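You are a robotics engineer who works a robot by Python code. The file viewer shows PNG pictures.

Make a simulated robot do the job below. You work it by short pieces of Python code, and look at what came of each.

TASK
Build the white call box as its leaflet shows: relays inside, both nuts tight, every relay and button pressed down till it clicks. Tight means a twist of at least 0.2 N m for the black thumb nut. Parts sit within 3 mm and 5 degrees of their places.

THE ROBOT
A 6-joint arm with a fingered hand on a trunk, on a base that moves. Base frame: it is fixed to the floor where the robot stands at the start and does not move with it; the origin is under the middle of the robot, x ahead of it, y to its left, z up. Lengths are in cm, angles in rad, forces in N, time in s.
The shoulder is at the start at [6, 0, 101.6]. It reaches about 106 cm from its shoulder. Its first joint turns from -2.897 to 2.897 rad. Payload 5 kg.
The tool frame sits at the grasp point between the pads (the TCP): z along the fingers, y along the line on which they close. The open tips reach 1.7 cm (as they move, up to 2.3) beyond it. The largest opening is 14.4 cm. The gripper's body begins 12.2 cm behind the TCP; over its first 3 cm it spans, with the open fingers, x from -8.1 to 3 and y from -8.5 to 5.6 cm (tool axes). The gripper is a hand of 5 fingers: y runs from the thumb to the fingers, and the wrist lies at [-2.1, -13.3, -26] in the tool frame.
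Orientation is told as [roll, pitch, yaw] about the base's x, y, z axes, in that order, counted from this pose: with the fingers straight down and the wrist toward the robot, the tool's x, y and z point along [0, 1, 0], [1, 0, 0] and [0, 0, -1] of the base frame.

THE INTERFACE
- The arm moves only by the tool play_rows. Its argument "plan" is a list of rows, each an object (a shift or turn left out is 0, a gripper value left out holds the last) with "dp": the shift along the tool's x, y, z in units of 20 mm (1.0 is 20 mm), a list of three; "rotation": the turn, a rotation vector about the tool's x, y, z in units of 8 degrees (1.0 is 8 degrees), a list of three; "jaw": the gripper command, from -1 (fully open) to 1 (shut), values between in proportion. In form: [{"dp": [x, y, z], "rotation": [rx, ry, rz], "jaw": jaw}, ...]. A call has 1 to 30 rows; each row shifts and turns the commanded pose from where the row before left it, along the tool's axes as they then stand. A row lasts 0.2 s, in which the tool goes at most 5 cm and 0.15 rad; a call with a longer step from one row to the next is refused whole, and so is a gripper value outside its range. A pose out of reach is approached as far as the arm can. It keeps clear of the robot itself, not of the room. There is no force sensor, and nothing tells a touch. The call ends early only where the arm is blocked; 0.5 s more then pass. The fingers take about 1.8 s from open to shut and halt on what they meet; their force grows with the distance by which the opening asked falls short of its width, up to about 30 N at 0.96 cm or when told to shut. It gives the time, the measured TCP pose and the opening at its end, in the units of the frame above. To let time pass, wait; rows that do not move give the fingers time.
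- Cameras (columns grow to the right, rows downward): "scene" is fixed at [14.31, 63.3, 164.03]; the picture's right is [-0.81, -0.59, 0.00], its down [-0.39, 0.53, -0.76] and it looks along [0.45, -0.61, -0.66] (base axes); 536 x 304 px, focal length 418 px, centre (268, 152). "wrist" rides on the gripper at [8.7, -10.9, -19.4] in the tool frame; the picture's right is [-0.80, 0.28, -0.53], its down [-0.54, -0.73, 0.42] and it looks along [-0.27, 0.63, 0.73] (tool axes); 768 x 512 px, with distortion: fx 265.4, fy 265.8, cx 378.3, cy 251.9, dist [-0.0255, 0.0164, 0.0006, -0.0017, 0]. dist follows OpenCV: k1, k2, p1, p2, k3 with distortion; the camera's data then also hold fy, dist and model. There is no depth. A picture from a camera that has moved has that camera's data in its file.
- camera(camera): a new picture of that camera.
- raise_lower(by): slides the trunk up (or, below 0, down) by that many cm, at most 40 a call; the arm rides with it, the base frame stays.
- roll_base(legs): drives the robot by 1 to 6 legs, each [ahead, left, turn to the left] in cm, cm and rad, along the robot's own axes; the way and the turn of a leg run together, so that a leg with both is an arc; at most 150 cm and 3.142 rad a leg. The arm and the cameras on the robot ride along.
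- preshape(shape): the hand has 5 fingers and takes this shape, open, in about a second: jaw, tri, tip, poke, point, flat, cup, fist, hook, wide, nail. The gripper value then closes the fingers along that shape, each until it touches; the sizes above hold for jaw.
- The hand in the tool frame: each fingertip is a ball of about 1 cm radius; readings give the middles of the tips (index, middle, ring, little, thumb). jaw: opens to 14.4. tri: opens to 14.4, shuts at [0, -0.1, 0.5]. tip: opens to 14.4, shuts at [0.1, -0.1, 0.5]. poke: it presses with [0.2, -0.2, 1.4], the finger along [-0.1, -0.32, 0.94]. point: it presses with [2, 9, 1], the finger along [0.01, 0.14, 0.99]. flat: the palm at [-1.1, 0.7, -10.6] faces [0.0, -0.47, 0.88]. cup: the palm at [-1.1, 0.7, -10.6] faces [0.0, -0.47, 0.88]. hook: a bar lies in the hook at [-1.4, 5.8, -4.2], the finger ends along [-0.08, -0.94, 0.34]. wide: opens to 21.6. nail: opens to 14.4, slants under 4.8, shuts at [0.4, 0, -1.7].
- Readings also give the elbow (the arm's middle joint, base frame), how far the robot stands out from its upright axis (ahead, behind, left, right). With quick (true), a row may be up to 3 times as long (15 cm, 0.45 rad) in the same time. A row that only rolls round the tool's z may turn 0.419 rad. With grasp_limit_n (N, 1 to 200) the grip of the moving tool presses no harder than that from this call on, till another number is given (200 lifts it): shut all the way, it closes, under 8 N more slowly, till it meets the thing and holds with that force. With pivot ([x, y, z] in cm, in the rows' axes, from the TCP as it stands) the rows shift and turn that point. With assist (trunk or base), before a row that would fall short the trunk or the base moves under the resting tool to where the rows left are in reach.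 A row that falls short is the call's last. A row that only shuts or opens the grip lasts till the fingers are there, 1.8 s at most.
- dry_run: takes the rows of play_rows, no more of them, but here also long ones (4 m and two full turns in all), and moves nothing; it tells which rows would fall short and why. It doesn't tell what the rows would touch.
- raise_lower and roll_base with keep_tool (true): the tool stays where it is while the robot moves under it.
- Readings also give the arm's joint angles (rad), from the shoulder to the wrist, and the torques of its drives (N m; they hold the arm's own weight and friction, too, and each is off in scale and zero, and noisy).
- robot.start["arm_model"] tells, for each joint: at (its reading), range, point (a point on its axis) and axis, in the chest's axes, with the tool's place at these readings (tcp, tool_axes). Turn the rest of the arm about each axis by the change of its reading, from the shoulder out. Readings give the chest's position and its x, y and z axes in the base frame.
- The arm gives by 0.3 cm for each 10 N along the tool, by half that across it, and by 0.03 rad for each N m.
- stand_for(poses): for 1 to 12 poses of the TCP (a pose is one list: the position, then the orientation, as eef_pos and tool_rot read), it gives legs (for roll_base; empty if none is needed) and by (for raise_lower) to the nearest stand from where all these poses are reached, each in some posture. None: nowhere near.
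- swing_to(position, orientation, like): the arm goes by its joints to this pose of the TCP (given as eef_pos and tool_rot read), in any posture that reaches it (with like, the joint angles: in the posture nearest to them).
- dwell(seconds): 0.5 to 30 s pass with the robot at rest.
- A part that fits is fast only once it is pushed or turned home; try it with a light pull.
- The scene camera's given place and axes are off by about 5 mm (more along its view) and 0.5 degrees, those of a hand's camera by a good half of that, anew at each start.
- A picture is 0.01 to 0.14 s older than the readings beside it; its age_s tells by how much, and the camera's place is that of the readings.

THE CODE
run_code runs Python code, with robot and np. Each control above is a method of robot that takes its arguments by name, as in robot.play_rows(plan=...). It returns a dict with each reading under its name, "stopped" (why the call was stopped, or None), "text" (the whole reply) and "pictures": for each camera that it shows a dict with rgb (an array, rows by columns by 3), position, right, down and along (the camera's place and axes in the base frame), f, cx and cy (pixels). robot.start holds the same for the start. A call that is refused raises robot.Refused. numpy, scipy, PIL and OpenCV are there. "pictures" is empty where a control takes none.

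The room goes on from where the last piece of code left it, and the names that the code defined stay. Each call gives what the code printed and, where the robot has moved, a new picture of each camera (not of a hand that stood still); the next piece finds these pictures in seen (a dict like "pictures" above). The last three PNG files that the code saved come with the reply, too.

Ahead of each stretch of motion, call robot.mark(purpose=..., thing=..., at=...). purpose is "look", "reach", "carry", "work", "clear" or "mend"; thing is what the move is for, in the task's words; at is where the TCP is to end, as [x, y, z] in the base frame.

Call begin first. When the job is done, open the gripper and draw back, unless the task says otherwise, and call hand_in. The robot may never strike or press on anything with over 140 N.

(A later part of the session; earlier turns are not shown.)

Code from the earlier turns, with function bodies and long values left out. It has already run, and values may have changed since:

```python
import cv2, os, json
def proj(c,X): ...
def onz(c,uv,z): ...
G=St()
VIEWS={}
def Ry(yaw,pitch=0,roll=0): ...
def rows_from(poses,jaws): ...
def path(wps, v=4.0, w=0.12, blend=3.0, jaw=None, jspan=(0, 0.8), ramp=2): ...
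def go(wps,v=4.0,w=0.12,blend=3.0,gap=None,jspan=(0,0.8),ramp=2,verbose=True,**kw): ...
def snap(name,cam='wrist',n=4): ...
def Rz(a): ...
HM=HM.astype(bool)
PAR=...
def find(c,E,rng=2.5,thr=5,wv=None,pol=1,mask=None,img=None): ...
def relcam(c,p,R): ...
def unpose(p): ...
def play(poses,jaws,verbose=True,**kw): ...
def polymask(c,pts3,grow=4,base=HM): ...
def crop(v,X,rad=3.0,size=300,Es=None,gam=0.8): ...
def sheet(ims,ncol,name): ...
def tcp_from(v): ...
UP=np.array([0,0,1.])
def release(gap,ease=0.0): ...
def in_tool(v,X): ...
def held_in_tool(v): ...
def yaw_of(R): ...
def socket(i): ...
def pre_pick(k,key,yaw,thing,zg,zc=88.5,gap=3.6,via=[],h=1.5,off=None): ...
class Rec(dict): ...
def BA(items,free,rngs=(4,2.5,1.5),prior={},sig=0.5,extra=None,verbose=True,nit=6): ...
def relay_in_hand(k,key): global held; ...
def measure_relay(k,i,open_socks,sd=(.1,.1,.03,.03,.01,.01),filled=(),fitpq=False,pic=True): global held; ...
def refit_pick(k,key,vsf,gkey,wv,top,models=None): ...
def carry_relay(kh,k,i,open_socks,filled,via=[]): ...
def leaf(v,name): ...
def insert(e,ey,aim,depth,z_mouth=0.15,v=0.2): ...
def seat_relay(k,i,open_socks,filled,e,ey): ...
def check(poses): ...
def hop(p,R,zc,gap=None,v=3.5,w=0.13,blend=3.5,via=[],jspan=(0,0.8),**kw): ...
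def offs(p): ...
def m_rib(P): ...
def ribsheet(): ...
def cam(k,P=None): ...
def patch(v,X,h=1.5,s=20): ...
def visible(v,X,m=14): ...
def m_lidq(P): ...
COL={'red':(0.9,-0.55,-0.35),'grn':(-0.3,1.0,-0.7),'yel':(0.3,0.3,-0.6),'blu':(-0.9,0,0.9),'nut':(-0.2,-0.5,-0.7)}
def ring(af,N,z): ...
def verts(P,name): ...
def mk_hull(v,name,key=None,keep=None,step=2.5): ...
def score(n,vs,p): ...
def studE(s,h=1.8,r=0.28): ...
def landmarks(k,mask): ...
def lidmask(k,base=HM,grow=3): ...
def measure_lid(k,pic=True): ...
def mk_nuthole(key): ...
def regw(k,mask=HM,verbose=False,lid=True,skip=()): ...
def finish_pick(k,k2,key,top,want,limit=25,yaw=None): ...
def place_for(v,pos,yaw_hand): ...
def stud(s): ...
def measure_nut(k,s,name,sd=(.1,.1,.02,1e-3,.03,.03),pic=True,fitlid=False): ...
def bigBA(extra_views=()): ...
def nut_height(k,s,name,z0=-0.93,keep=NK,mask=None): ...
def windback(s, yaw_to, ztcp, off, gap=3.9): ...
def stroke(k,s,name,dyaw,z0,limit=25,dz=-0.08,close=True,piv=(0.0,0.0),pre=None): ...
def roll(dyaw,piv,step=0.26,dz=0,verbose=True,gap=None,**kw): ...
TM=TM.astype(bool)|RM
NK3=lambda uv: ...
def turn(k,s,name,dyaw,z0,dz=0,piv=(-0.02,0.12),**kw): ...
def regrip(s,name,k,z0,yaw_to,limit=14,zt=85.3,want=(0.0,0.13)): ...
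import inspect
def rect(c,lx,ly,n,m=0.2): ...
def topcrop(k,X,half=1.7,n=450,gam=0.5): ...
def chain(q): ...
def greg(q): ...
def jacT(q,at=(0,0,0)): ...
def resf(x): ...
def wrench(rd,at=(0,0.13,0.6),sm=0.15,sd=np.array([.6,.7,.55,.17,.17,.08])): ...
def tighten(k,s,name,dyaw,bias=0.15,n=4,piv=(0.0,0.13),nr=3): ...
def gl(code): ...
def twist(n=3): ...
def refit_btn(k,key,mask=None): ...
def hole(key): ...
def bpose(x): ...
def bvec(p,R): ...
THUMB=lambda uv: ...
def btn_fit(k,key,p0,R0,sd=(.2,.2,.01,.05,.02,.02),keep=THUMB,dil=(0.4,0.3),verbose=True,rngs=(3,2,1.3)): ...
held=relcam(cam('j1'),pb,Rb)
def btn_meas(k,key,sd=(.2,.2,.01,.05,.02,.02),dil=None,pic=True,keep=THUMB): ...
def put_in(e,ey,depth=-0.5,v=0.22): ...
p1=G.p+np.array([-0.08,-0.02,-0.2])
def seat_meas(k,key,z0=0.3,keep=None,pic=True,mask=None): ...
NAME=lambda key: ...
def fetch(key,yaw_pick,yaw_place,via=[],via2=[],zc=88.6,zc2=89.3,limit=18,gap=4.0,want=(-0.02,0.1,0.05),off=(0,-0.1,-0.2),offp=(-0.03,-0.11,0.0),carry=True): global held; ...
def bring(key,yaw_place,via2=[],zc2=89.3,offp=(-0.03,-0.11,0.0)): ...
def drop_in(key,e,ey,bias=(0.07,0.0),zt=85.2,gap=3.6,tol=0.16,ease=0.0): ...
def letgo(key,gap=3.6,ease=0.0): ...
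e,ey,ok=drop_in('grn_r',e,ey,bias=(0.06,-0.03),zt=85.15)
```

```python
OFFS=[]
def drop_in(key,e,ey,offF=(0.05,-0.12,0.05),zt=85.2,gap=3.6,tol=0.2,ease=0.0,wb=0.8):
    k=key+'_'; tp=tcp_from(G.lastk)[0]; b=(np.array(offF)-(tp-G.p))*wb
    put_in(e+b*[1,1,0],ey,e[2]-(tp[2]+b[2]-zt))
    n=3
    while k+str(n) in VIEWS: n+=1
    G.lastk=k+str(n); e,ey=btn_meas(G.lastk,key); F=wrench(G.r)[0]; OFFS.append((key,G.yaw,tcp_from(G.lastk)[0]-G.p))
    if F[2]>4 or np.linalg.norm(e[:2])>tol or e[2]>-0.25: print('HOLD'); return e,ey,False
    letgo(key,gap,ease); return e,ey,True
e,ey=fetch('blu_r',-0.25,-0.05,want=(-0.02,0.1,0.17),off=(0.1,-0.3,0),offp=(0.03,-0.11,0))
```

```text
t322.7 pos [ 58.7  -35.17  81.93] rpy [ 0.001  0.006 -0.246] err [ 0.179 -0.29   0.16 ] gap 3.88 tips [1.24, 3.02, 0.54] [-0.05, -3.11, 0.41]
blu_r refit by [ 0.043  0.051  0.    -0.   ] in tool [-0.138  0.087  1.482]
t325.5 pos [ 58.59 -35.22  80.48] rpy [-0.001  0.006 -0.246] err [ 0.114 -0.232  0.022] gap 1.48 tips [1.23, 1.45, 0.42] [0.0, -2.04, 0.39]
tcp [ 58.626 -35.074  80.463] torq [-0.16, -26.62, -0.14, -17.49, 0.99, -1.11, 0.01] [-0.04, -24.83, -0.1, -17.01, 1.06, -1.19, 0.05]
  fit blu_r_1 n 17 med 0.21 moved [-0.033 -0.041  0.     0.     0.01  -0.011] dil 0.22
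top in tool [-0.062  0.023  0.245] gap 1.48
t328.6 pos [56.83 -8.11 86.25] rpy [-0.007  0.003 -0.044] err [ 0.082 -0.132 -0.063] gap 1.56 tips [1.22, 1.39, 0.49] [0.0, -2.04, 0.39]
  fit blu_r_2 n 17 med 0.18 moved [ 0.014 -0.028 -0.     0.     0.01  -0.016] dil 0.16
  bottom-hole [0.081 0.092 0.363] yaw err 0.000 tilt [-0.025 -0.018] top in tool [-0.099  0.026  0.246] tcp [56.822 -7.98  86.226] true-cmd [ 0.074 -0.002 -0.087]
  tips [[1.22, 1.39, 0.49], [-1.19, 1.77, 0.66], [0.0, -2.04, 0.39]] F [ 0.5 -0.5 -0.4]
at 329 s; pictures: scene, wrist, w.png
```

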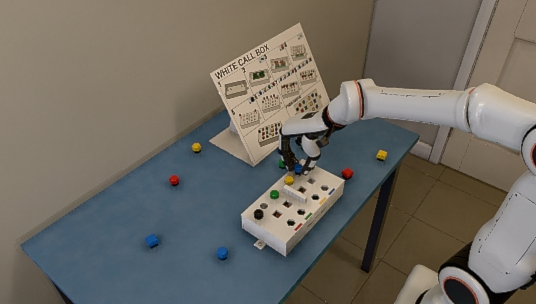

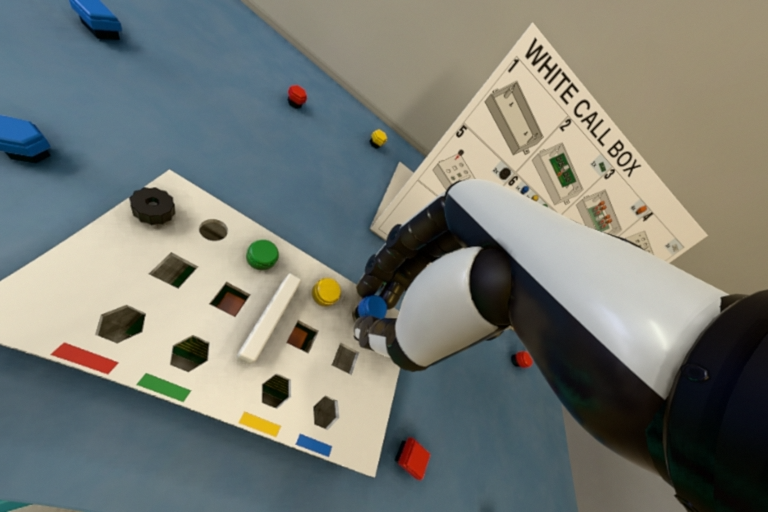

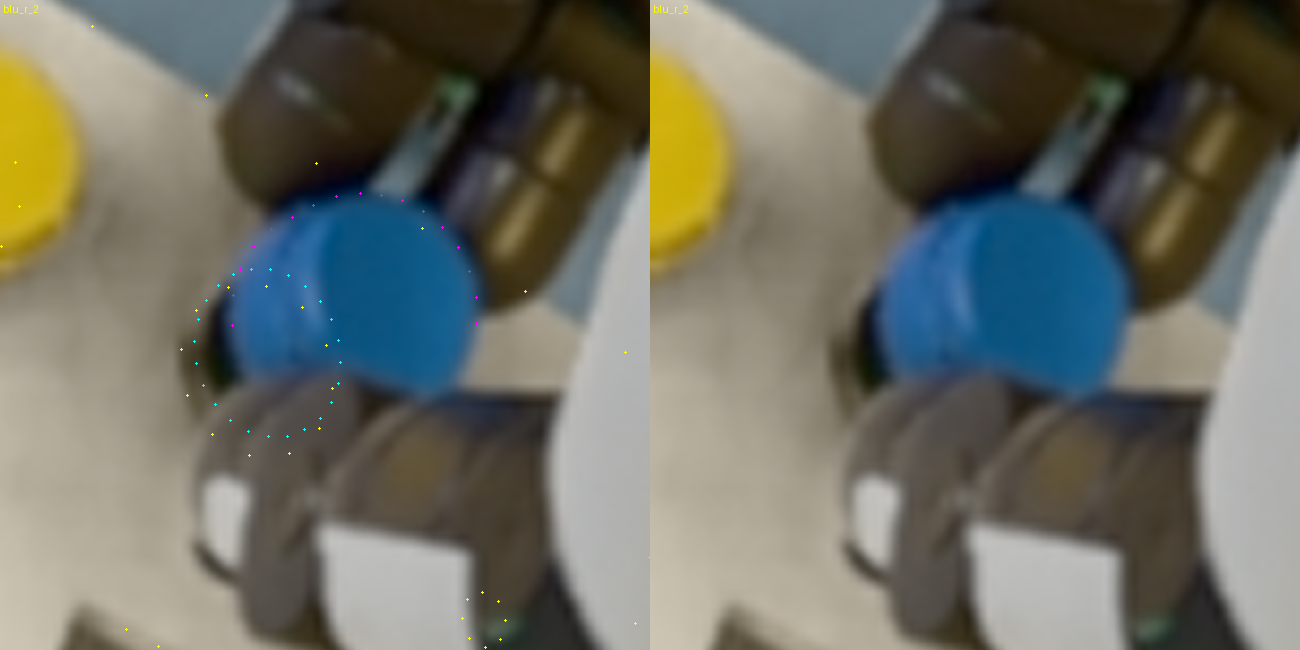

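```python
e,ey,ok=drop_in('blu_r',e,ey,offF=(0.05,-0.08,0.03),zt=85.25)
if ok:
    import shutil; shutil.copy('w.png','w0.png')
    e,ey=fetch('red_r',-0.25,-0.05,want=(-0.02,0.1,0.15),off=(0.15,-0.25,0),offp=(0.03,-0.05,0))
```

```text
t330.2 pos [56.66 -8.04 85.26] rpy [-0.006  0.002 -0.045] err [-0.026 -0.033  0.017] gap 1.55 tips [1.12, 1.48, 0.52] [0.0, -2.04, 0.39]
  fit blu_r_3 n 17 med 0.13 moved [ 0.021 -0.049  0.     0.     0.004 -0.01 ] dil 0.18
  bottom-hole [ 0.038  0.057 -0.724] yaw err 0.000 tilt [-0.019 -0.011] top in tool [-0.113  0.039  0.246] tcp [56.782 -7.981 85.139] true-cmd [ 0.095  0.026 -0.104]
  tips [[1.12, 1.48, 0.52], [-1.19, 1.77, 0.66], [0.0, -2.04, 0.39]] F [ 1.4 -0.8 -0.5]
   blu_r collar above lid 0.077 lat [0.007 0.002] tilt [0.003 0.001] n 28 dil -0.25
t334.9 pos [ 64.91 -39.87  81.69] rpy [ 0.001  0.    -0.243] err [ 0.319 -0.32  -0.08 ] gap 3.9 tips [1.35, 2.94, 0.61] [0.04, -3.05, 0.35]
red_r refit by [ 0.033 -0.017  0.001 -0.   ] in tool [-0.043 -0.04   1.566]
t337.0 pos [ 64.8  -39.8   80.57] rpy [ 0.001 -0.002 -0.243] err [ 0.347 -0.266  0.216] gap 1.63 tips [1.31, 1.3, 0.61] [-0.02, -2.49, 0.51]
tcp [ 64.673 -39.641  80.471] torq [-0.12, -29.68, -0.26, -17.58, 0.95, -1.04, -0.02] [-0.48, -31.47, -0.21, -17.18, 1.09, -1.24, -0.05]
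  fit red_r_1 n 17 med 0.06 moved [-0.264  0.064  0.     0.     0.001  0.   ] dil 0.37
top in tool [-0.109 -0.131  0.251] gap 1.63
t341.9 pos [57.93  6.81 86.35] rpy [-0.003  0.001 -0.047] err [ 0.285 -0.204  0.031] gap 1.5 tips [1.31, 1.3, 0.61] [0.02, -2.15, 0.46]
  fit red_r_2 n 17 med 0.10 moved [ 0.084 -0.069  0.     0.     0.011 -0.012] dil 0.22
  bottom-hole [ 0.289 -0.084  0.33 ] yaw err -0.000 tilt [-0.01  -0.007] top in tool [-0.182 -0.052  0.252] tcp [57.855  6.937 86.199] true-cmd [ 0.21  -0.077 -0.12 ]
  tips [[1.31, 1.3, 0.61], [-1.31, 1.53, 0.47], [0.02, -2.15, 0.46]] F [-1.  -0.2 -1. ]
at 342 s; pictures: scene, wrist, w0.png, w.png
```

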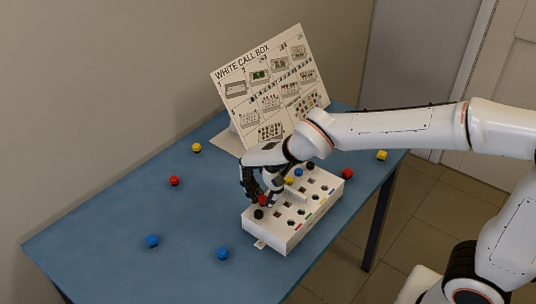

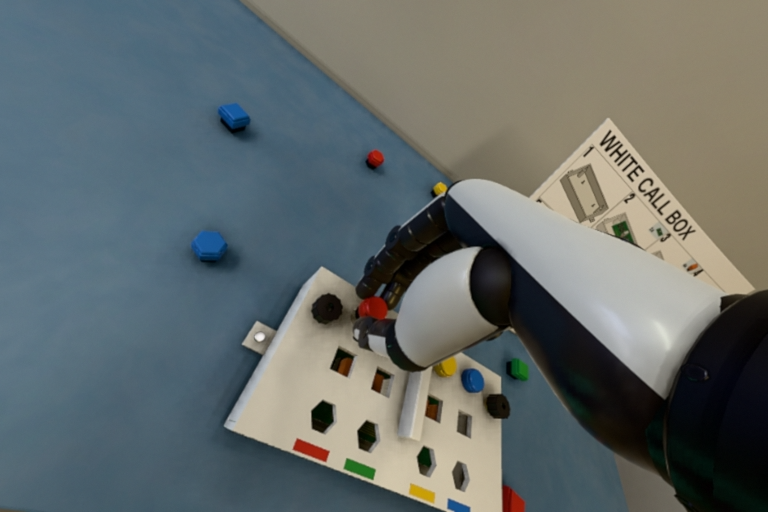

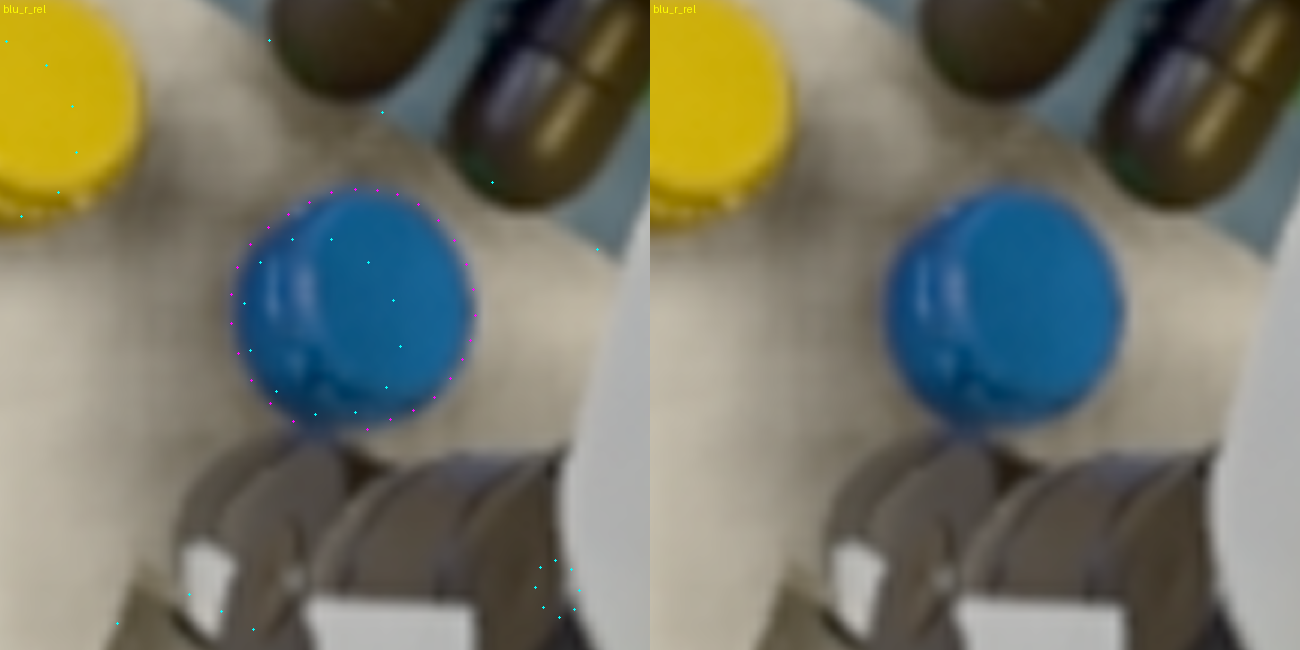

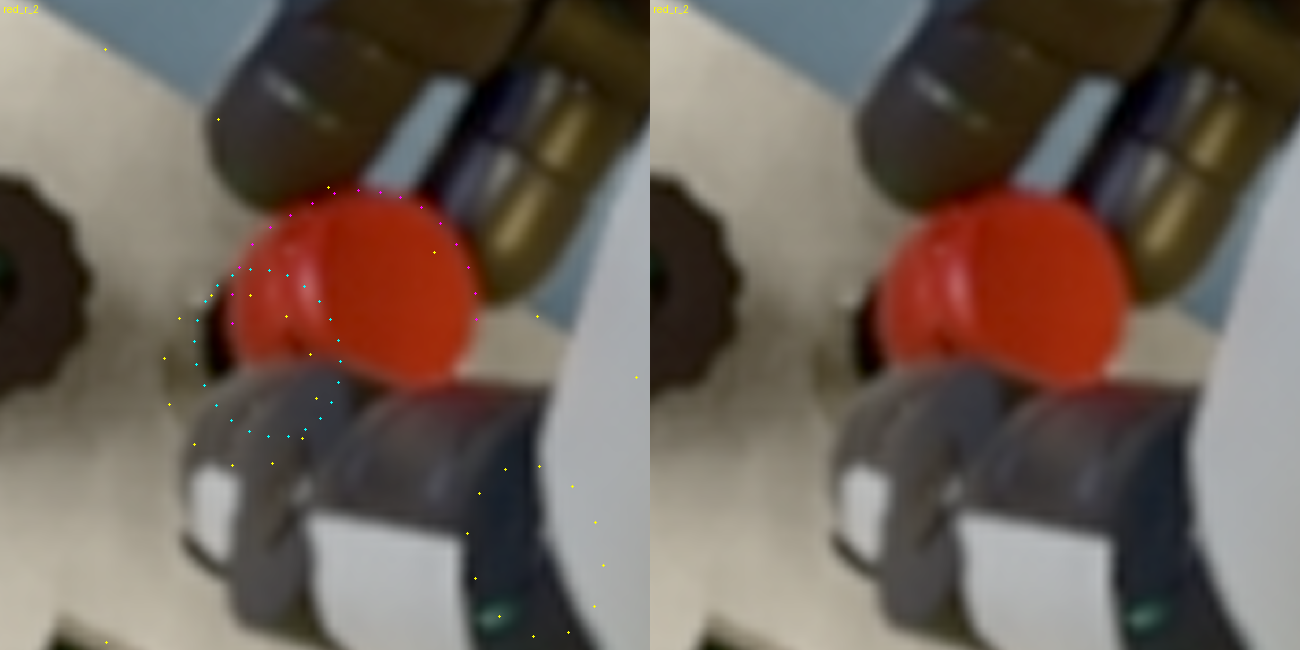

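```python
e,ey,ok=drop_in('red_r',e,ey,offF=(0.15,-0.08,-0.03),zt=85.27,wb=0.6)
```

```text
t343.5 pos [57.51  6.95 85.27] rpy [-0.003  0.001 -0.047] err [ 0.118 -0.15  -0.066] gap 1.53 tips [1.2, 1.33, 0.69] [0.02, -2.15, 0.46]
  fit red_r_3 n 17 med 0.20 moved [ 0.141 -0.089 -0.     0.     0.011 -0.009] dil 0.04
  bottom-hole [ 0.084 -0.051 -0.68 ] yaw err -0.000 tilt [-0.005 -0.007] top in tool [-0.2    0.008  0.251] tcp [57.603  6.992 85.189] true-cmd [ 0.211 -0.108 -0.147]
  tips [[1.2, 1.33, 0.69], [-1.14, 1.57, 0.55], [0.02, -2.15, 0.46]] F [ 0.9 -0.7 -0.5]
   red_r collar above lid 0.091 lat [ 0.002 -0.005] tilt [0.002 0.003] n 30 dil -0.36
at 345 s; pictures: scene, wrist, w.png
```

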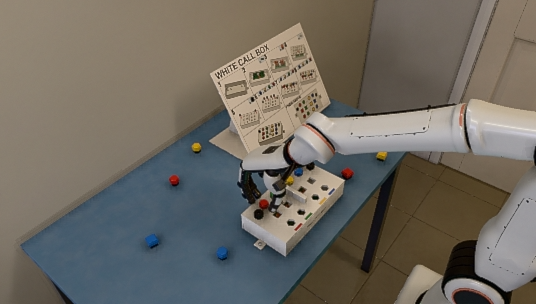

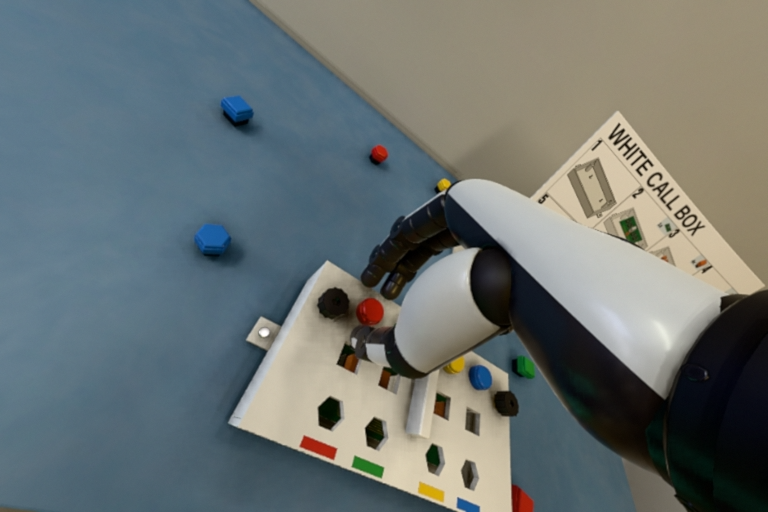

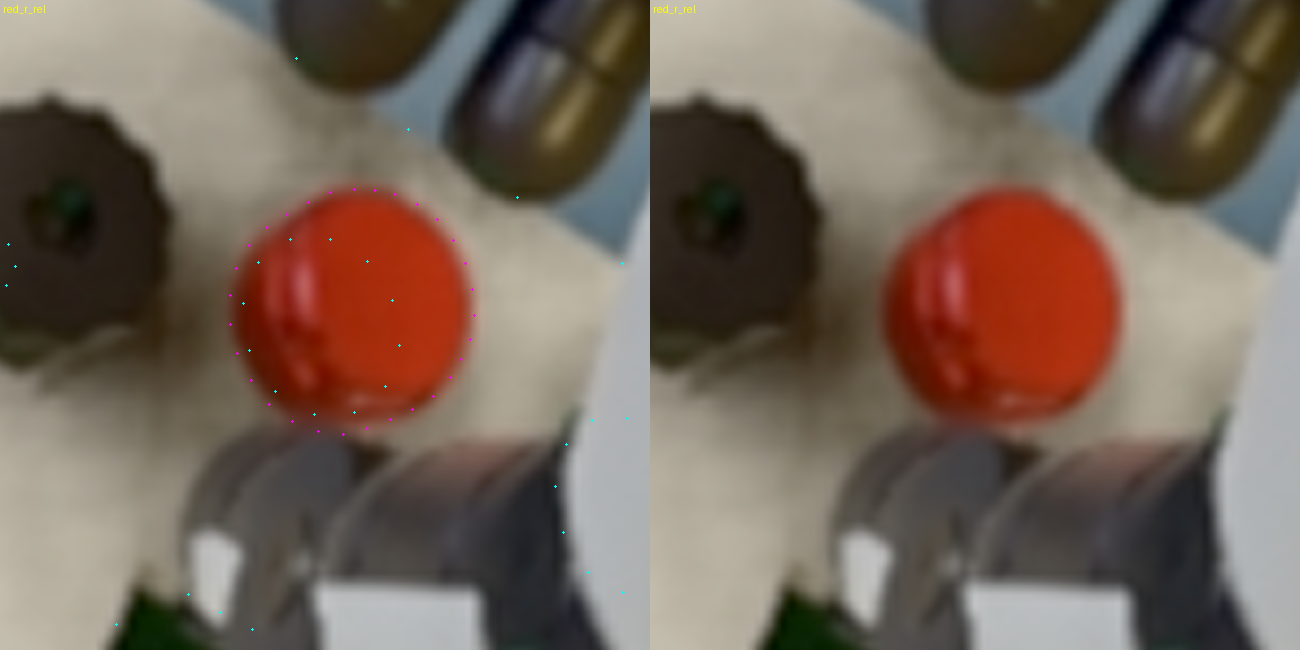

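```python
R=Ry(-0.05); TIP=np.array([0.25,0.0,1.42]); G.off=np.array([0.15,-0.1,-0.05])
def over(key,h,R): return hole(key)+UP*(1.32+h)-R@TIP-G.off
robot.mark(purpose='reach',thing='red round button',at=over('red_r',0,R).tolist())
go([(np.r_[G.p[:2],87.0],G.R),(over('red_r',2.3,R),R)],v=2.0,ramp=1)
G.r=robot.preshape(shape='poke'); G.jaw=-1; print(G.r['text'])
snap('p0'); print(G.p)
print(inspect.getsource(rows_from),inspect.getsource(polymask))
```

```text
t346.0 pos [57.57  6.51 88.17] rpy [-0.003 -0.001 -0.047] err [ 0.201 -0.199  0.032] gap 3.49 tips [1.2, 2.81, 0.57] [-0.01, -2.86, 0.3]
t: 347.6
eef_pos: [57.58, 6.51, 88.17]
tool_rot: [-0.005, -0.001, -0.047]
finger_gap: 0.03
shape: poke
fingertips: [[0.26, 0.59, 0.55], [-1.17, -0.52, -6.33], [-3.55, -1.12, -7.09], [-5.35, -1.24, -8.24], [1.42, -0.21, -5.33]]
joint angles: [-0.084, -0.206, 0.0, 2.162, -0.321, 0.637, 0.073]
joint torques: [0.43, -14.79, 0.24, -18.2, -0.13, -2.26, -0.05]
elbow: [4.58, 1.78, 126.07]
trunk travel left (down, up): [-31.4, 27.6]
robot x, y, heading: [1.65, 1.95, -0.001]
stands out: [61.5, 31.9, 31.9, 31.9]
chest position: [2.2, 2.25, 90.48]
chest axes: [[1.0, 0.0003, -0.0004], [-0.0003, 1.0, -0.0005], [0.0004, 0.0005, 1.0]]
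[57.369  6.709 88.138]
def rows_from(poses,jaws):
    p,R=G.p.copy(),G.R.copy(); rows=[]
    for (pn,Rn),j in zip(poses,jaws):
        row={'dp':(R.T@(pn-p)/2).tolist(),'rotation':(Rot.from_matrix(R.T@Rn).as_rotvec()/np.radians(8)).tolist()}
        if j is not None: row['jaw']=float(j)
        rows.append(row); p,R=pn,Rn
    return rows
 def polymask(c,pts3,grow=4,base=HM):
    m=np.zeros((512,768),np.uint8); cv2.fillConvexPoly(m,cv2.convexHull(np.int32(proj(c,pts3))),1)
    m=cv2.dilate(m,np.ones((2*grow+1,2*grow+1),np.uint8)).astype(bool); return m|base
at 348 s; pictures: scene, wrist
```

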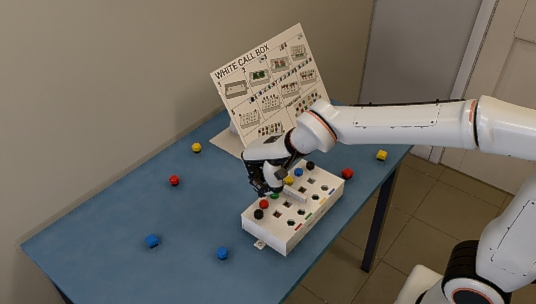

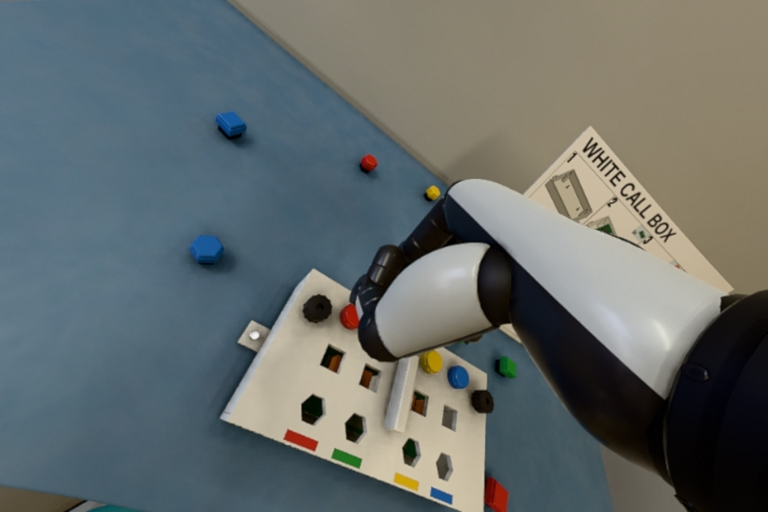

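```python
pm=np.zeros((512,768),np.uint8)
cv2.fillPoly(pm,[np.int32([(346,300),(354,278),(374,243),(398,236),(420,210),(450,176),(500,176),(768,280),(768,512),(670,512),(660,480),(590,450),(500,335),(440,355),(385,368),(355,345)])],1)
PM=pm.astype(bool)
regw('p0',PM); print(tcp_from('p0')[0]-G.p)
TIP=np.array([0.25,0.4,1.48]); G.off=(tcp_from('p0')[0]-G.p)*[1,1,0]+[0,0,-0.05]
def rd_press(k):
    snap(k,n=2); regw(k,PM); p,R=tcp_from(k); ft=np.array(G.r['fingertips'][0]); c=p+R@ft
    print(k,'cmd z %.2f'%G.p[2],'tcp z %.2f'%p[2],'meas %.2f'%G.r['eef_pos'][2],'tip',ft,'ball centre over lid %.2f'%(c[2]-83.05),'F',np.round(wrench(G.r,at=(0.25,0.4,1.4))[0][:3],1)); return c
robot.mark(purpose='work',thing='red round button',at=over('red_r',-0.1,R).tolist())
a=over('red_r',0.3,R); ps,js=path([(a,R)],v=1.2,ramp=1); ps+=[(a-UP*d,R) for d in (0.3,0.55)]
play(ps,[None]*len(ps),verbose=False); c=rd_press('p1'); print(c-hole('red_r'))
for j,d in enumerate((0.3,0.3)):
    play([(G.p-UP*d,R)],[None],verbose=False); c=rd_press('p%d'%(2+j))
    if wrench(G.r)[0][2]>20: break
print(c-hole('red_r'))
sheet([crop(k,hole('red_r')+UP,3.5,450,gam=0.7) for k in ('p1','p2','p3') if k in VIEWS],3,'w.png')
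```

```text
[ 0.123 -0.123 -0.148]
p1 cmd z 85.65 tcp z 86.11 meas 86.22 tip [ 0.46 -0.25  0.42] ball centre over lid 2.64 F [ 0.5 -1.4 11.4]
[-0.404  0.272  2.637]
p2 cmd z 85.35 tcp z 86.17 meas 86.24 tip [ 0.31 -0.1   0.42] ball centre over lid 2.70 F [ 1.1  0.8 17.5]
p3 cmd z 85.05 tcp z 86.12 meas 86.22 tip [ 0.31 -0.1   0.42] ball centre over lid 2.65 F [ 0.7 -0.3 21.5]
[-0.219  0.107  2.647]
at 350 s; pictures: scene, wrist, w.png
```

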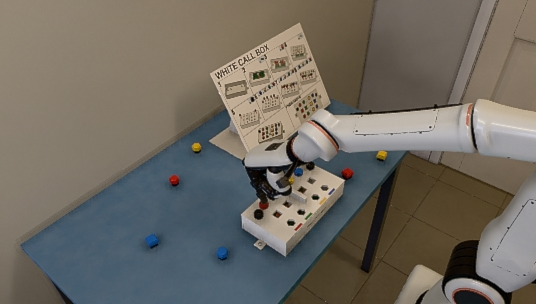

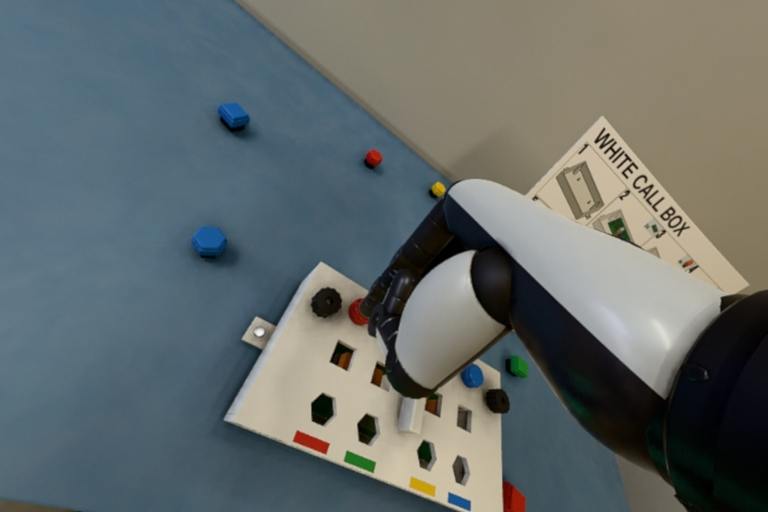

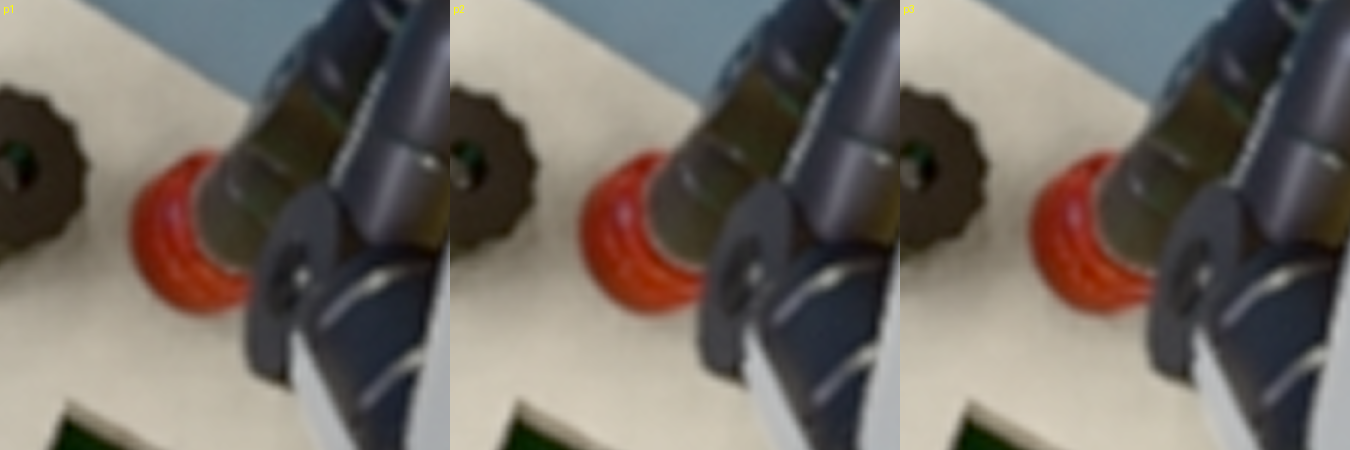

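```python
pm=np.zeros((512,768),np.uint8)
cv2.fillPoly(pm,[np.int32([(357,312),(364,292),(400,240),(448,180),(500,176),(768,280),(768,512),(670,512),(660,480),(590,450),(495,345),(430,400),(405,402),(383,385),(378,350),(365,335)])],1)
PM0=PM; PM=pm.astype(bool)
def notmask(M,g=1):
    M2=cv2.dilate(M.astype(np.uint8),np.ones((2*g+1,2*g+1),np.uint8)).astype(bool)
    return lambda uv:~M2[np.clip(uv[:,1],0,511).astype(int),np.clip(uv[:,0],0,767).astype(int)]
G.dil=-0.3
print('rel'); seat_meas('red_r_rel','red_r',0.1,pic=False)
print('rel, left arc'); 
uvc=proj(cam('red_r_rel'),hole('red_r')+UP*0.6); seat_meas('red_r_rel','red_r',0.1,keep=lambda uv:(uv[:,0]<uvc[0]-2),pic=False)
print('p0'); seat_meas('p0','red_r',0.1,keep=notmask(PM0,0),pic=False); seat_meas('p0','blu_r',0.1,keep=notmask(PM0),pic=False); seat_meas('p0','yel_r',0.1,keep=notmask(PM0),pic=False)
for k in ('p1','p2','p3'):
    regw(k,PM); print(k,tcp_from(k)[0]); seat_meas(k,'blu_r',0.1,keep=notmask(PM),pic=False); seat_meas(k,'red_r',0.1,keep=lambda uv:(uv[:,0]<361)&(uv[:,1]<330),pic=(k=='p3'))
for k,key in [('blu_r_2','yel_r'),('blu_r_2','grn_r'),('blu_r_rel','yel_r'),('blu_r_rel','grn_r'),('red_r_rel','blu_r')]:
    print(k); seat_meas(k,key,0.1,keep=notmask(TM),pic=False)
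```

```text
rel
   red_r collar above lid 0.096 lat [ 0.002 -0.002] tilt [0.002 0.002] n 30 dil -0.38
rel, left arc
   red_r collar above lid 0.128 lat [0.001 0.   ] tilt [0.001 0.003] n 13 dil -0.30
p0
   red_r collar above lid 0.137 lat [ 0.001 -0.005] tilt [-0.001  0.001] n 11 dil -0.54
   blu_r collar above lid 0.098 lat [-0.001  0.001] tilt [-0.002 -0.006] n 31 dil -0.54
   yel_r collar above lid 0.095 lat [-0.005 -0.004] tilt [-0.    -0.001] n 16 dil -0.63
p1 [57.353  6.661 86.107]
   blu_r collar above lid 0.090 lat [-0.    -0.002] tilt [-0.001 -0.001] n 20 dil -0.55
   red_r collar above lid 0.089 lat [0.005 0.008] tilt [0.001 0.002] n 13 dil -0.26
p2 [57.362  6.67  86.166]
   blu_r collar above lid 0.090 lat [-0.01  -0.006] tilt [-0.001 -0.001] n 21 dil -0.60
   red_r collar above lid 0.082 lat [0.019 0.028] tilt [0.    0.002] n 14 dil -0.28
p3 [57.393  6.651 86.115]
   blu_r collar above lid 0.094 lat [-0.004 -0.004] tilt [-0.  0.] n 21 dil -0.58
   red_r collar above lid 0.055 lat [0.021 0.029] tilt [-0.     0.002] n 14 dil -0.31
blu_r_2
   yel_r collar above lid 0.125 lat [0.014 0.009] tilt [-0.001  0.   ] n 29 dil -0.59
blu_r_2
   grn_r collar above lid 0.104 lat [0.006 0.021] tilt [-0.003 -0.001] n 32 dil -0.56
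blu_r_rel
   yel_r collar above lid 0.105 lat [0.012 0.009] tilt [0.    0.001] n 28 dil -0.56
blu_r_rel
   grn_r collar above lid 0.085 lat [0.004 0.02 ] tilt [-0.001 -0.005] n 32 dil -0.59
red_r_rel
   blu_r collar above lid 0.091 lat [0.    0.001] tilt [ 0.001 -0.004] n 29 dil -0.52
at 350 s; pictures: w.png
```

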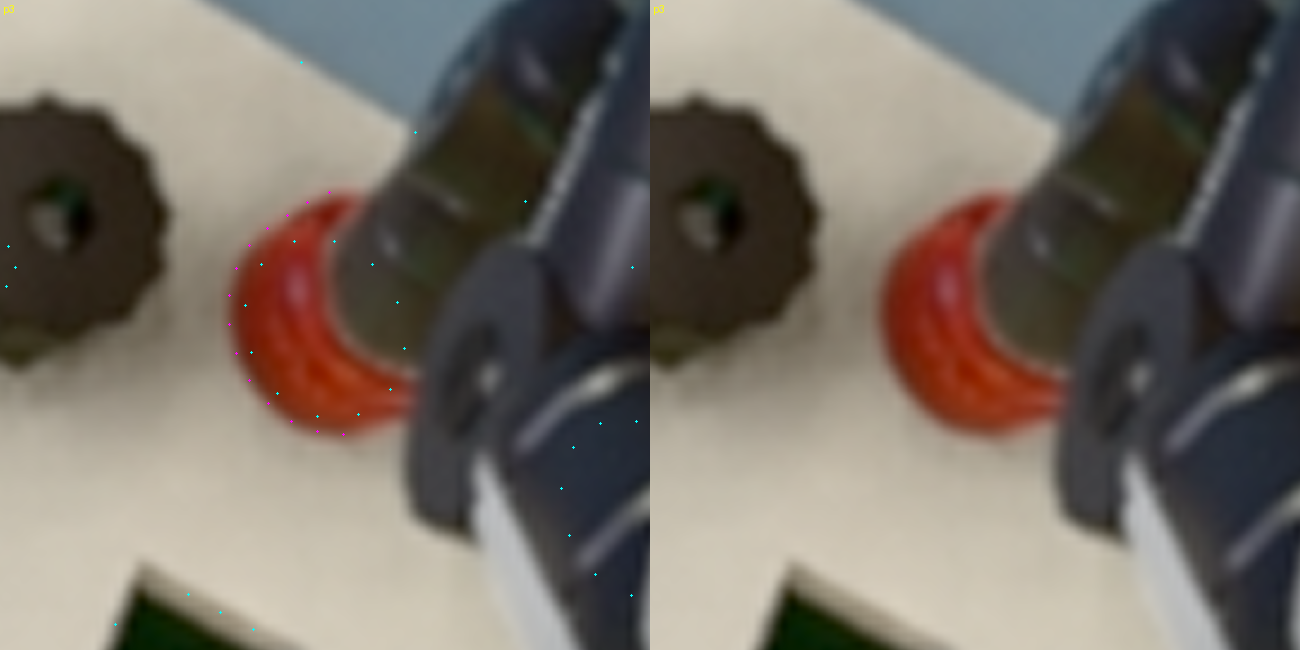

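```python
play([(G.p-UP*0.25,R),(G.p-UP*0.5,R)],[None]*2,verbose=False); c=rd_press('p4')
snap('p4',n=6); regw('p4',PM)
seat_meas('p4','blu_r',0.1,keep=notmask(PM),pic=False); seat_meas('p4','red_r',0.1,keep=lambda uv:(uv[:,0]<361)&(uv[:,1]<330))
print(G.r['joint torques'])
for k in ['c4','c5','c6','c7','d3a','d4','d5','e3a','e3b','f3a','f4','f5']:
    v=VIEWS[k]; print(k,np.round(wrench(v['rd'])[0][:3],1),'tcp z %.2f cmd %.2f'%(tcp_from(k)[0][2],v['cmd'][0][2]))
```

```text
p4 cmd z 84.55 tcp z 86.14 meas 86.22 tip [ 0.31 -0.1   0.42] ball centre over lid 2.67 F [ 4.   0.6 29.4]
   blu_r collar above lid 0.088 lat [-0.007 -0.005] tilt [-0.002  0.001] n 21 dil -0.53
   red_r collar above lid 0.038 lat [0.02  0.023] tilt [0.    0.002] n 14 dil -0.41
[-2.43, -1.43, -0.67, -2.35, 0.12, 0.71, -0.37]
c4 [-0.9  0.5  6.7] tcp z 81.81 cmd 81.66
c5 [-0.7  0.3  8.6] tcp z 81.52 cmd 81.11
c6 [-0.2  0.1 11. ] tcp z 81.33 cmd 80.76
c7 [ 0.1  0.4 14.9] tcp z 81.19 cmd 80.41
d3a [-3.7  2.4 18.7] tcp z 82.18 cmd 81.41
d4 [-2.4 -4.  -2.3] tcp z 81.89 cmd 82.26
d5 [ 0.1  2.7 20.2] tcp z 81.11 cmd 80.16
e3a [-1.7 -1.1  4. ] tcp z 82.07 cmd 81.83
e3b [ 1.2  0.4 20.7] tcp z 81.21 cmd 80.18
f3a [2.  1.2 8.1] tcp z 82.22 cmd 81.87
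f4 [-0.1  0.6  4.2] tcp z 81.96 cmd 81.87
f5 [-1.1 -2.2 16.4] tcp z 81.15 cmd 80.22
at 351 s; pictures: scene, wrist, w.png
```

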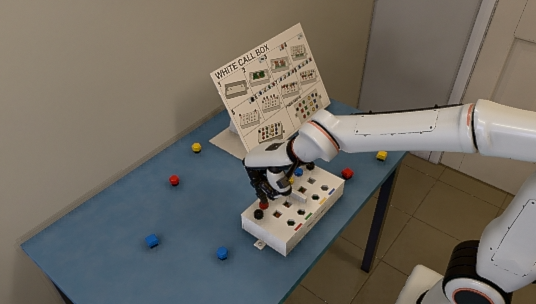

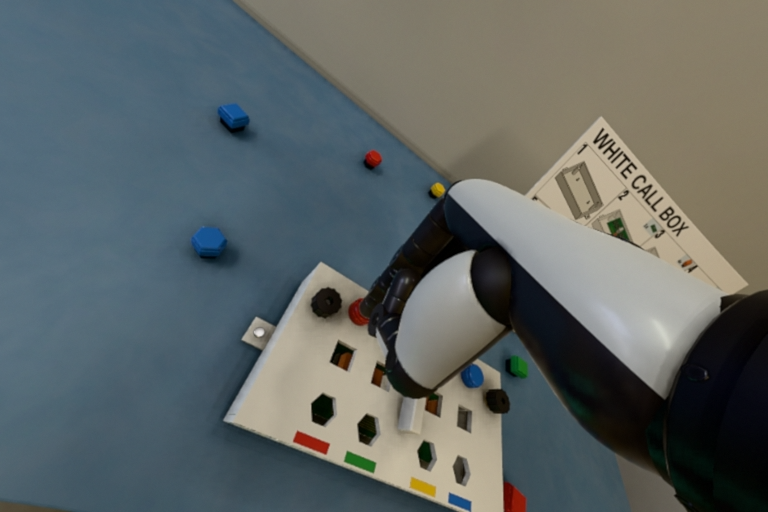

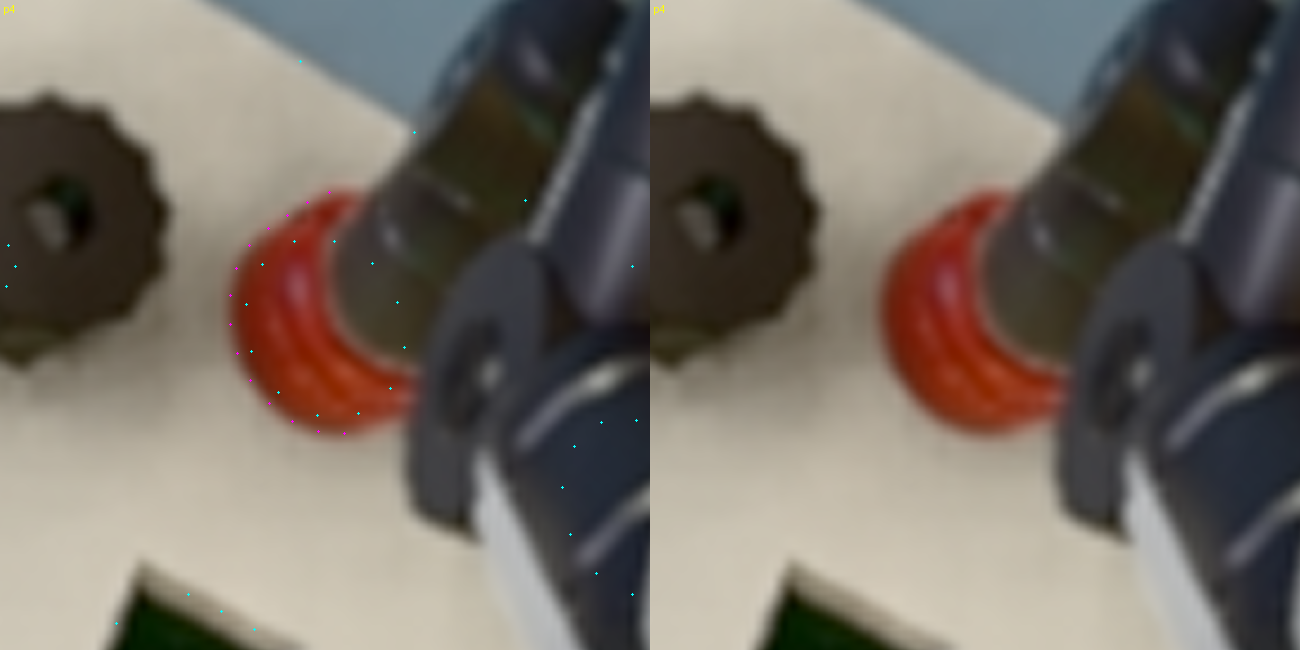

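```python
TIP=np.array([0.33,0.1,1.75]); G.off=np.array([0.1,-0.1,0.0])
def press(key,R,depth=1.3,zc=87.6,first=False):
    robot.mark(purpose='work',thing=NAME(key),at=over(key,-0.1,R).tolist())
    a=over(key,0.25,R)
    wps=[(a,R)] if first else [(np.r_[G.p[:2],zc],G.R),(np.r_[a[:2],zc],R),(a,R)]
    ps,js=path(wps,v=1.6,w=0.12,blend=1.0,ramp=1)
    n=4; ps+=[(a-UP*(0.25+depth)*(j+1)/n,R) for j in range(n)]
    check(ps); play(ps,[None]*len(ps),verbose=False)
    k=key+'_p'; c=rd_press(k); print('   finger off centre',np.round((c-hole(key))[:2],2))
    return wrench(G.r,at=(0.3,0,1.5))[0][2]
F=press('grn_r',R)
snap('grn_r_p',n=6); regw('grn_r_p',PM)
seat_meas('grn_r_p','red_r',0.1,keep=notmask(PM),pic=False); seat_meas('grn_r_p','blu_r',0.1,keep=notmask(PM),pic=False)
seat_meas('grn_r_p','grn_r',0.1,keep=lambda uv:(uv[:,0]<361)&(uv[:,1]<330))
```

```text
grn_r_p cmd z 84.82 tcp z 86.07 meas 86.11 tip [ 0.36 -0.22  0.26] ball centre over lid 2.76 F [ 1.1 -3.1 24.9]
   finger off centre [-0.04 -0.06]
   red_r collar above lid 0.034 lat [ 0.008 -0.   ] tilt [0.001 0.005] n 30 dil -0.53
   blu_r collar above lid 0.100 lat [0. 0.] tilt [0. 0.] n 0 dil -0.30
   grn_r collar above lid 0.048 lat [0.02  0.021] tilt [-0.002  0.001] n 16 dil -0.39
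at 354 s; pictures: scene, wrist, w.png
```

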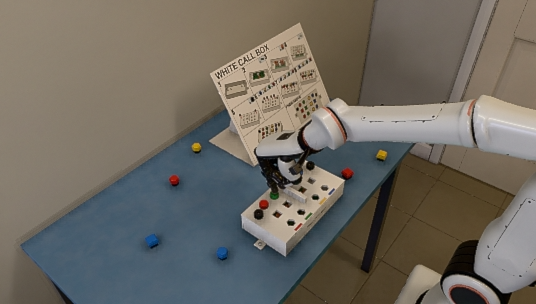

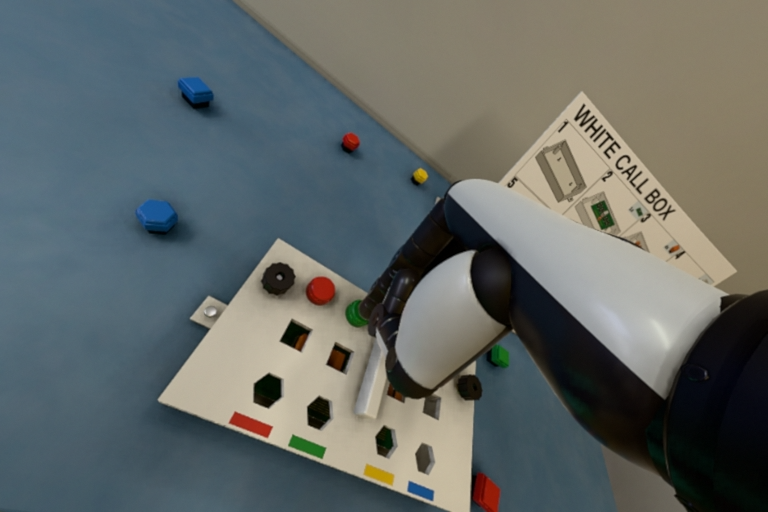

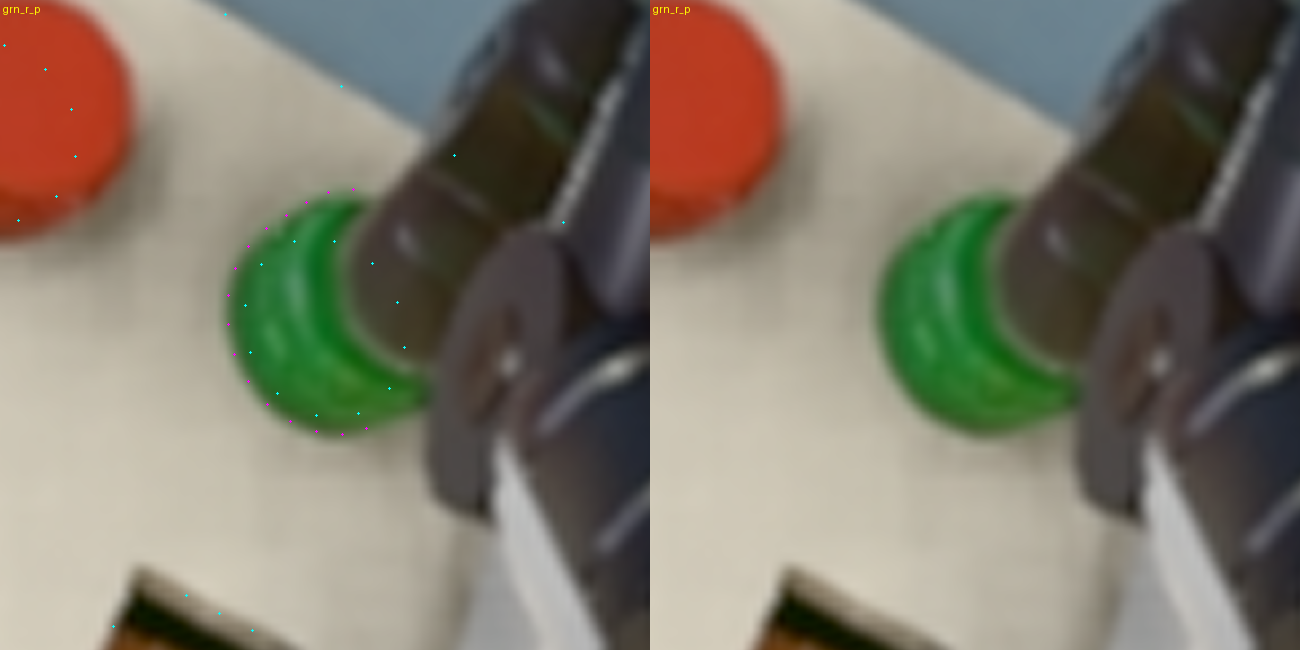

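```python
# sub-pixel comparison of the red button's outline between the press steps, relative to the lid
def warp_to(k,k0,z):
    c0=cam(k0); uv0=proj(c0,hole('red_r')+UP*0.5); 
    xs=np.arange(-2.2,2.2,0.04); X,Y=np.meshgrid(xs,xs); H=hole('red_r')
    P=np.stack([H[0]-Y,H[1]-X,np.full_like(X,H[2]+z)],-1).reshape(-1,3)
    uv=proj(cam(k),P).reshape(len(xs),len(xs),2).astype(np.float32)
    return cv2.remap(VIEWS[k]['fl'].astype(np.float32),uv[...,0],uv[...,1],cv2.INTER_CUBIC)
H=hole('red_r')
for k in ['red_r_rel','p0','p1','p2','p3','p4']:
    c=cam(k); a=np.radians(np.arange(60,200,6.)); 
    E=np.c_[H[0]+1.22*np.cos(a),H[1]+1.22*np.sin(a),np.full(len(a),H[2]+0.1),-np.sin(a),np.cos(a),0*a]
    ok,u,n=find(c,E,2.5,wv=COL['red'],pol=0); X=np.array([onz(c,uu,H[2]+0.1) for uu in u]) if 'onz' in globals() else None
    r=np.linalg.norm(X[:,:2]-H[:2],axis=1); print(k,np.round(r[ok].mean(),3),ok.sum(),np.round(r[::3],2))
```

```text
red_r_rel 1.15 24 [1.15 1.13 1.17 1.17 1.13 1.15 1.13 1.16]
p0 1.116 24 [1.18 1.12 1.11 1.12 1.13 1.12 1.12 1.04]
p1 1.177 24 [1.2  1.19 1.19 1.18 1.17 1.17 1.16 1.16]
p2 1.189 24 [1.19 1.21 1.21 1.19 1.2  1.18 1.2  1.17]
p3 1.187 24 [1.2  1.2  1.2  1.22 1.19 1.17 1.2  1.17]
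p4 1.182 24 [1.19 1.17 1.2  1.21 1.19 1.17 1.19 1.16]
at 354 s; pictures: none, as the robot has not moved
```

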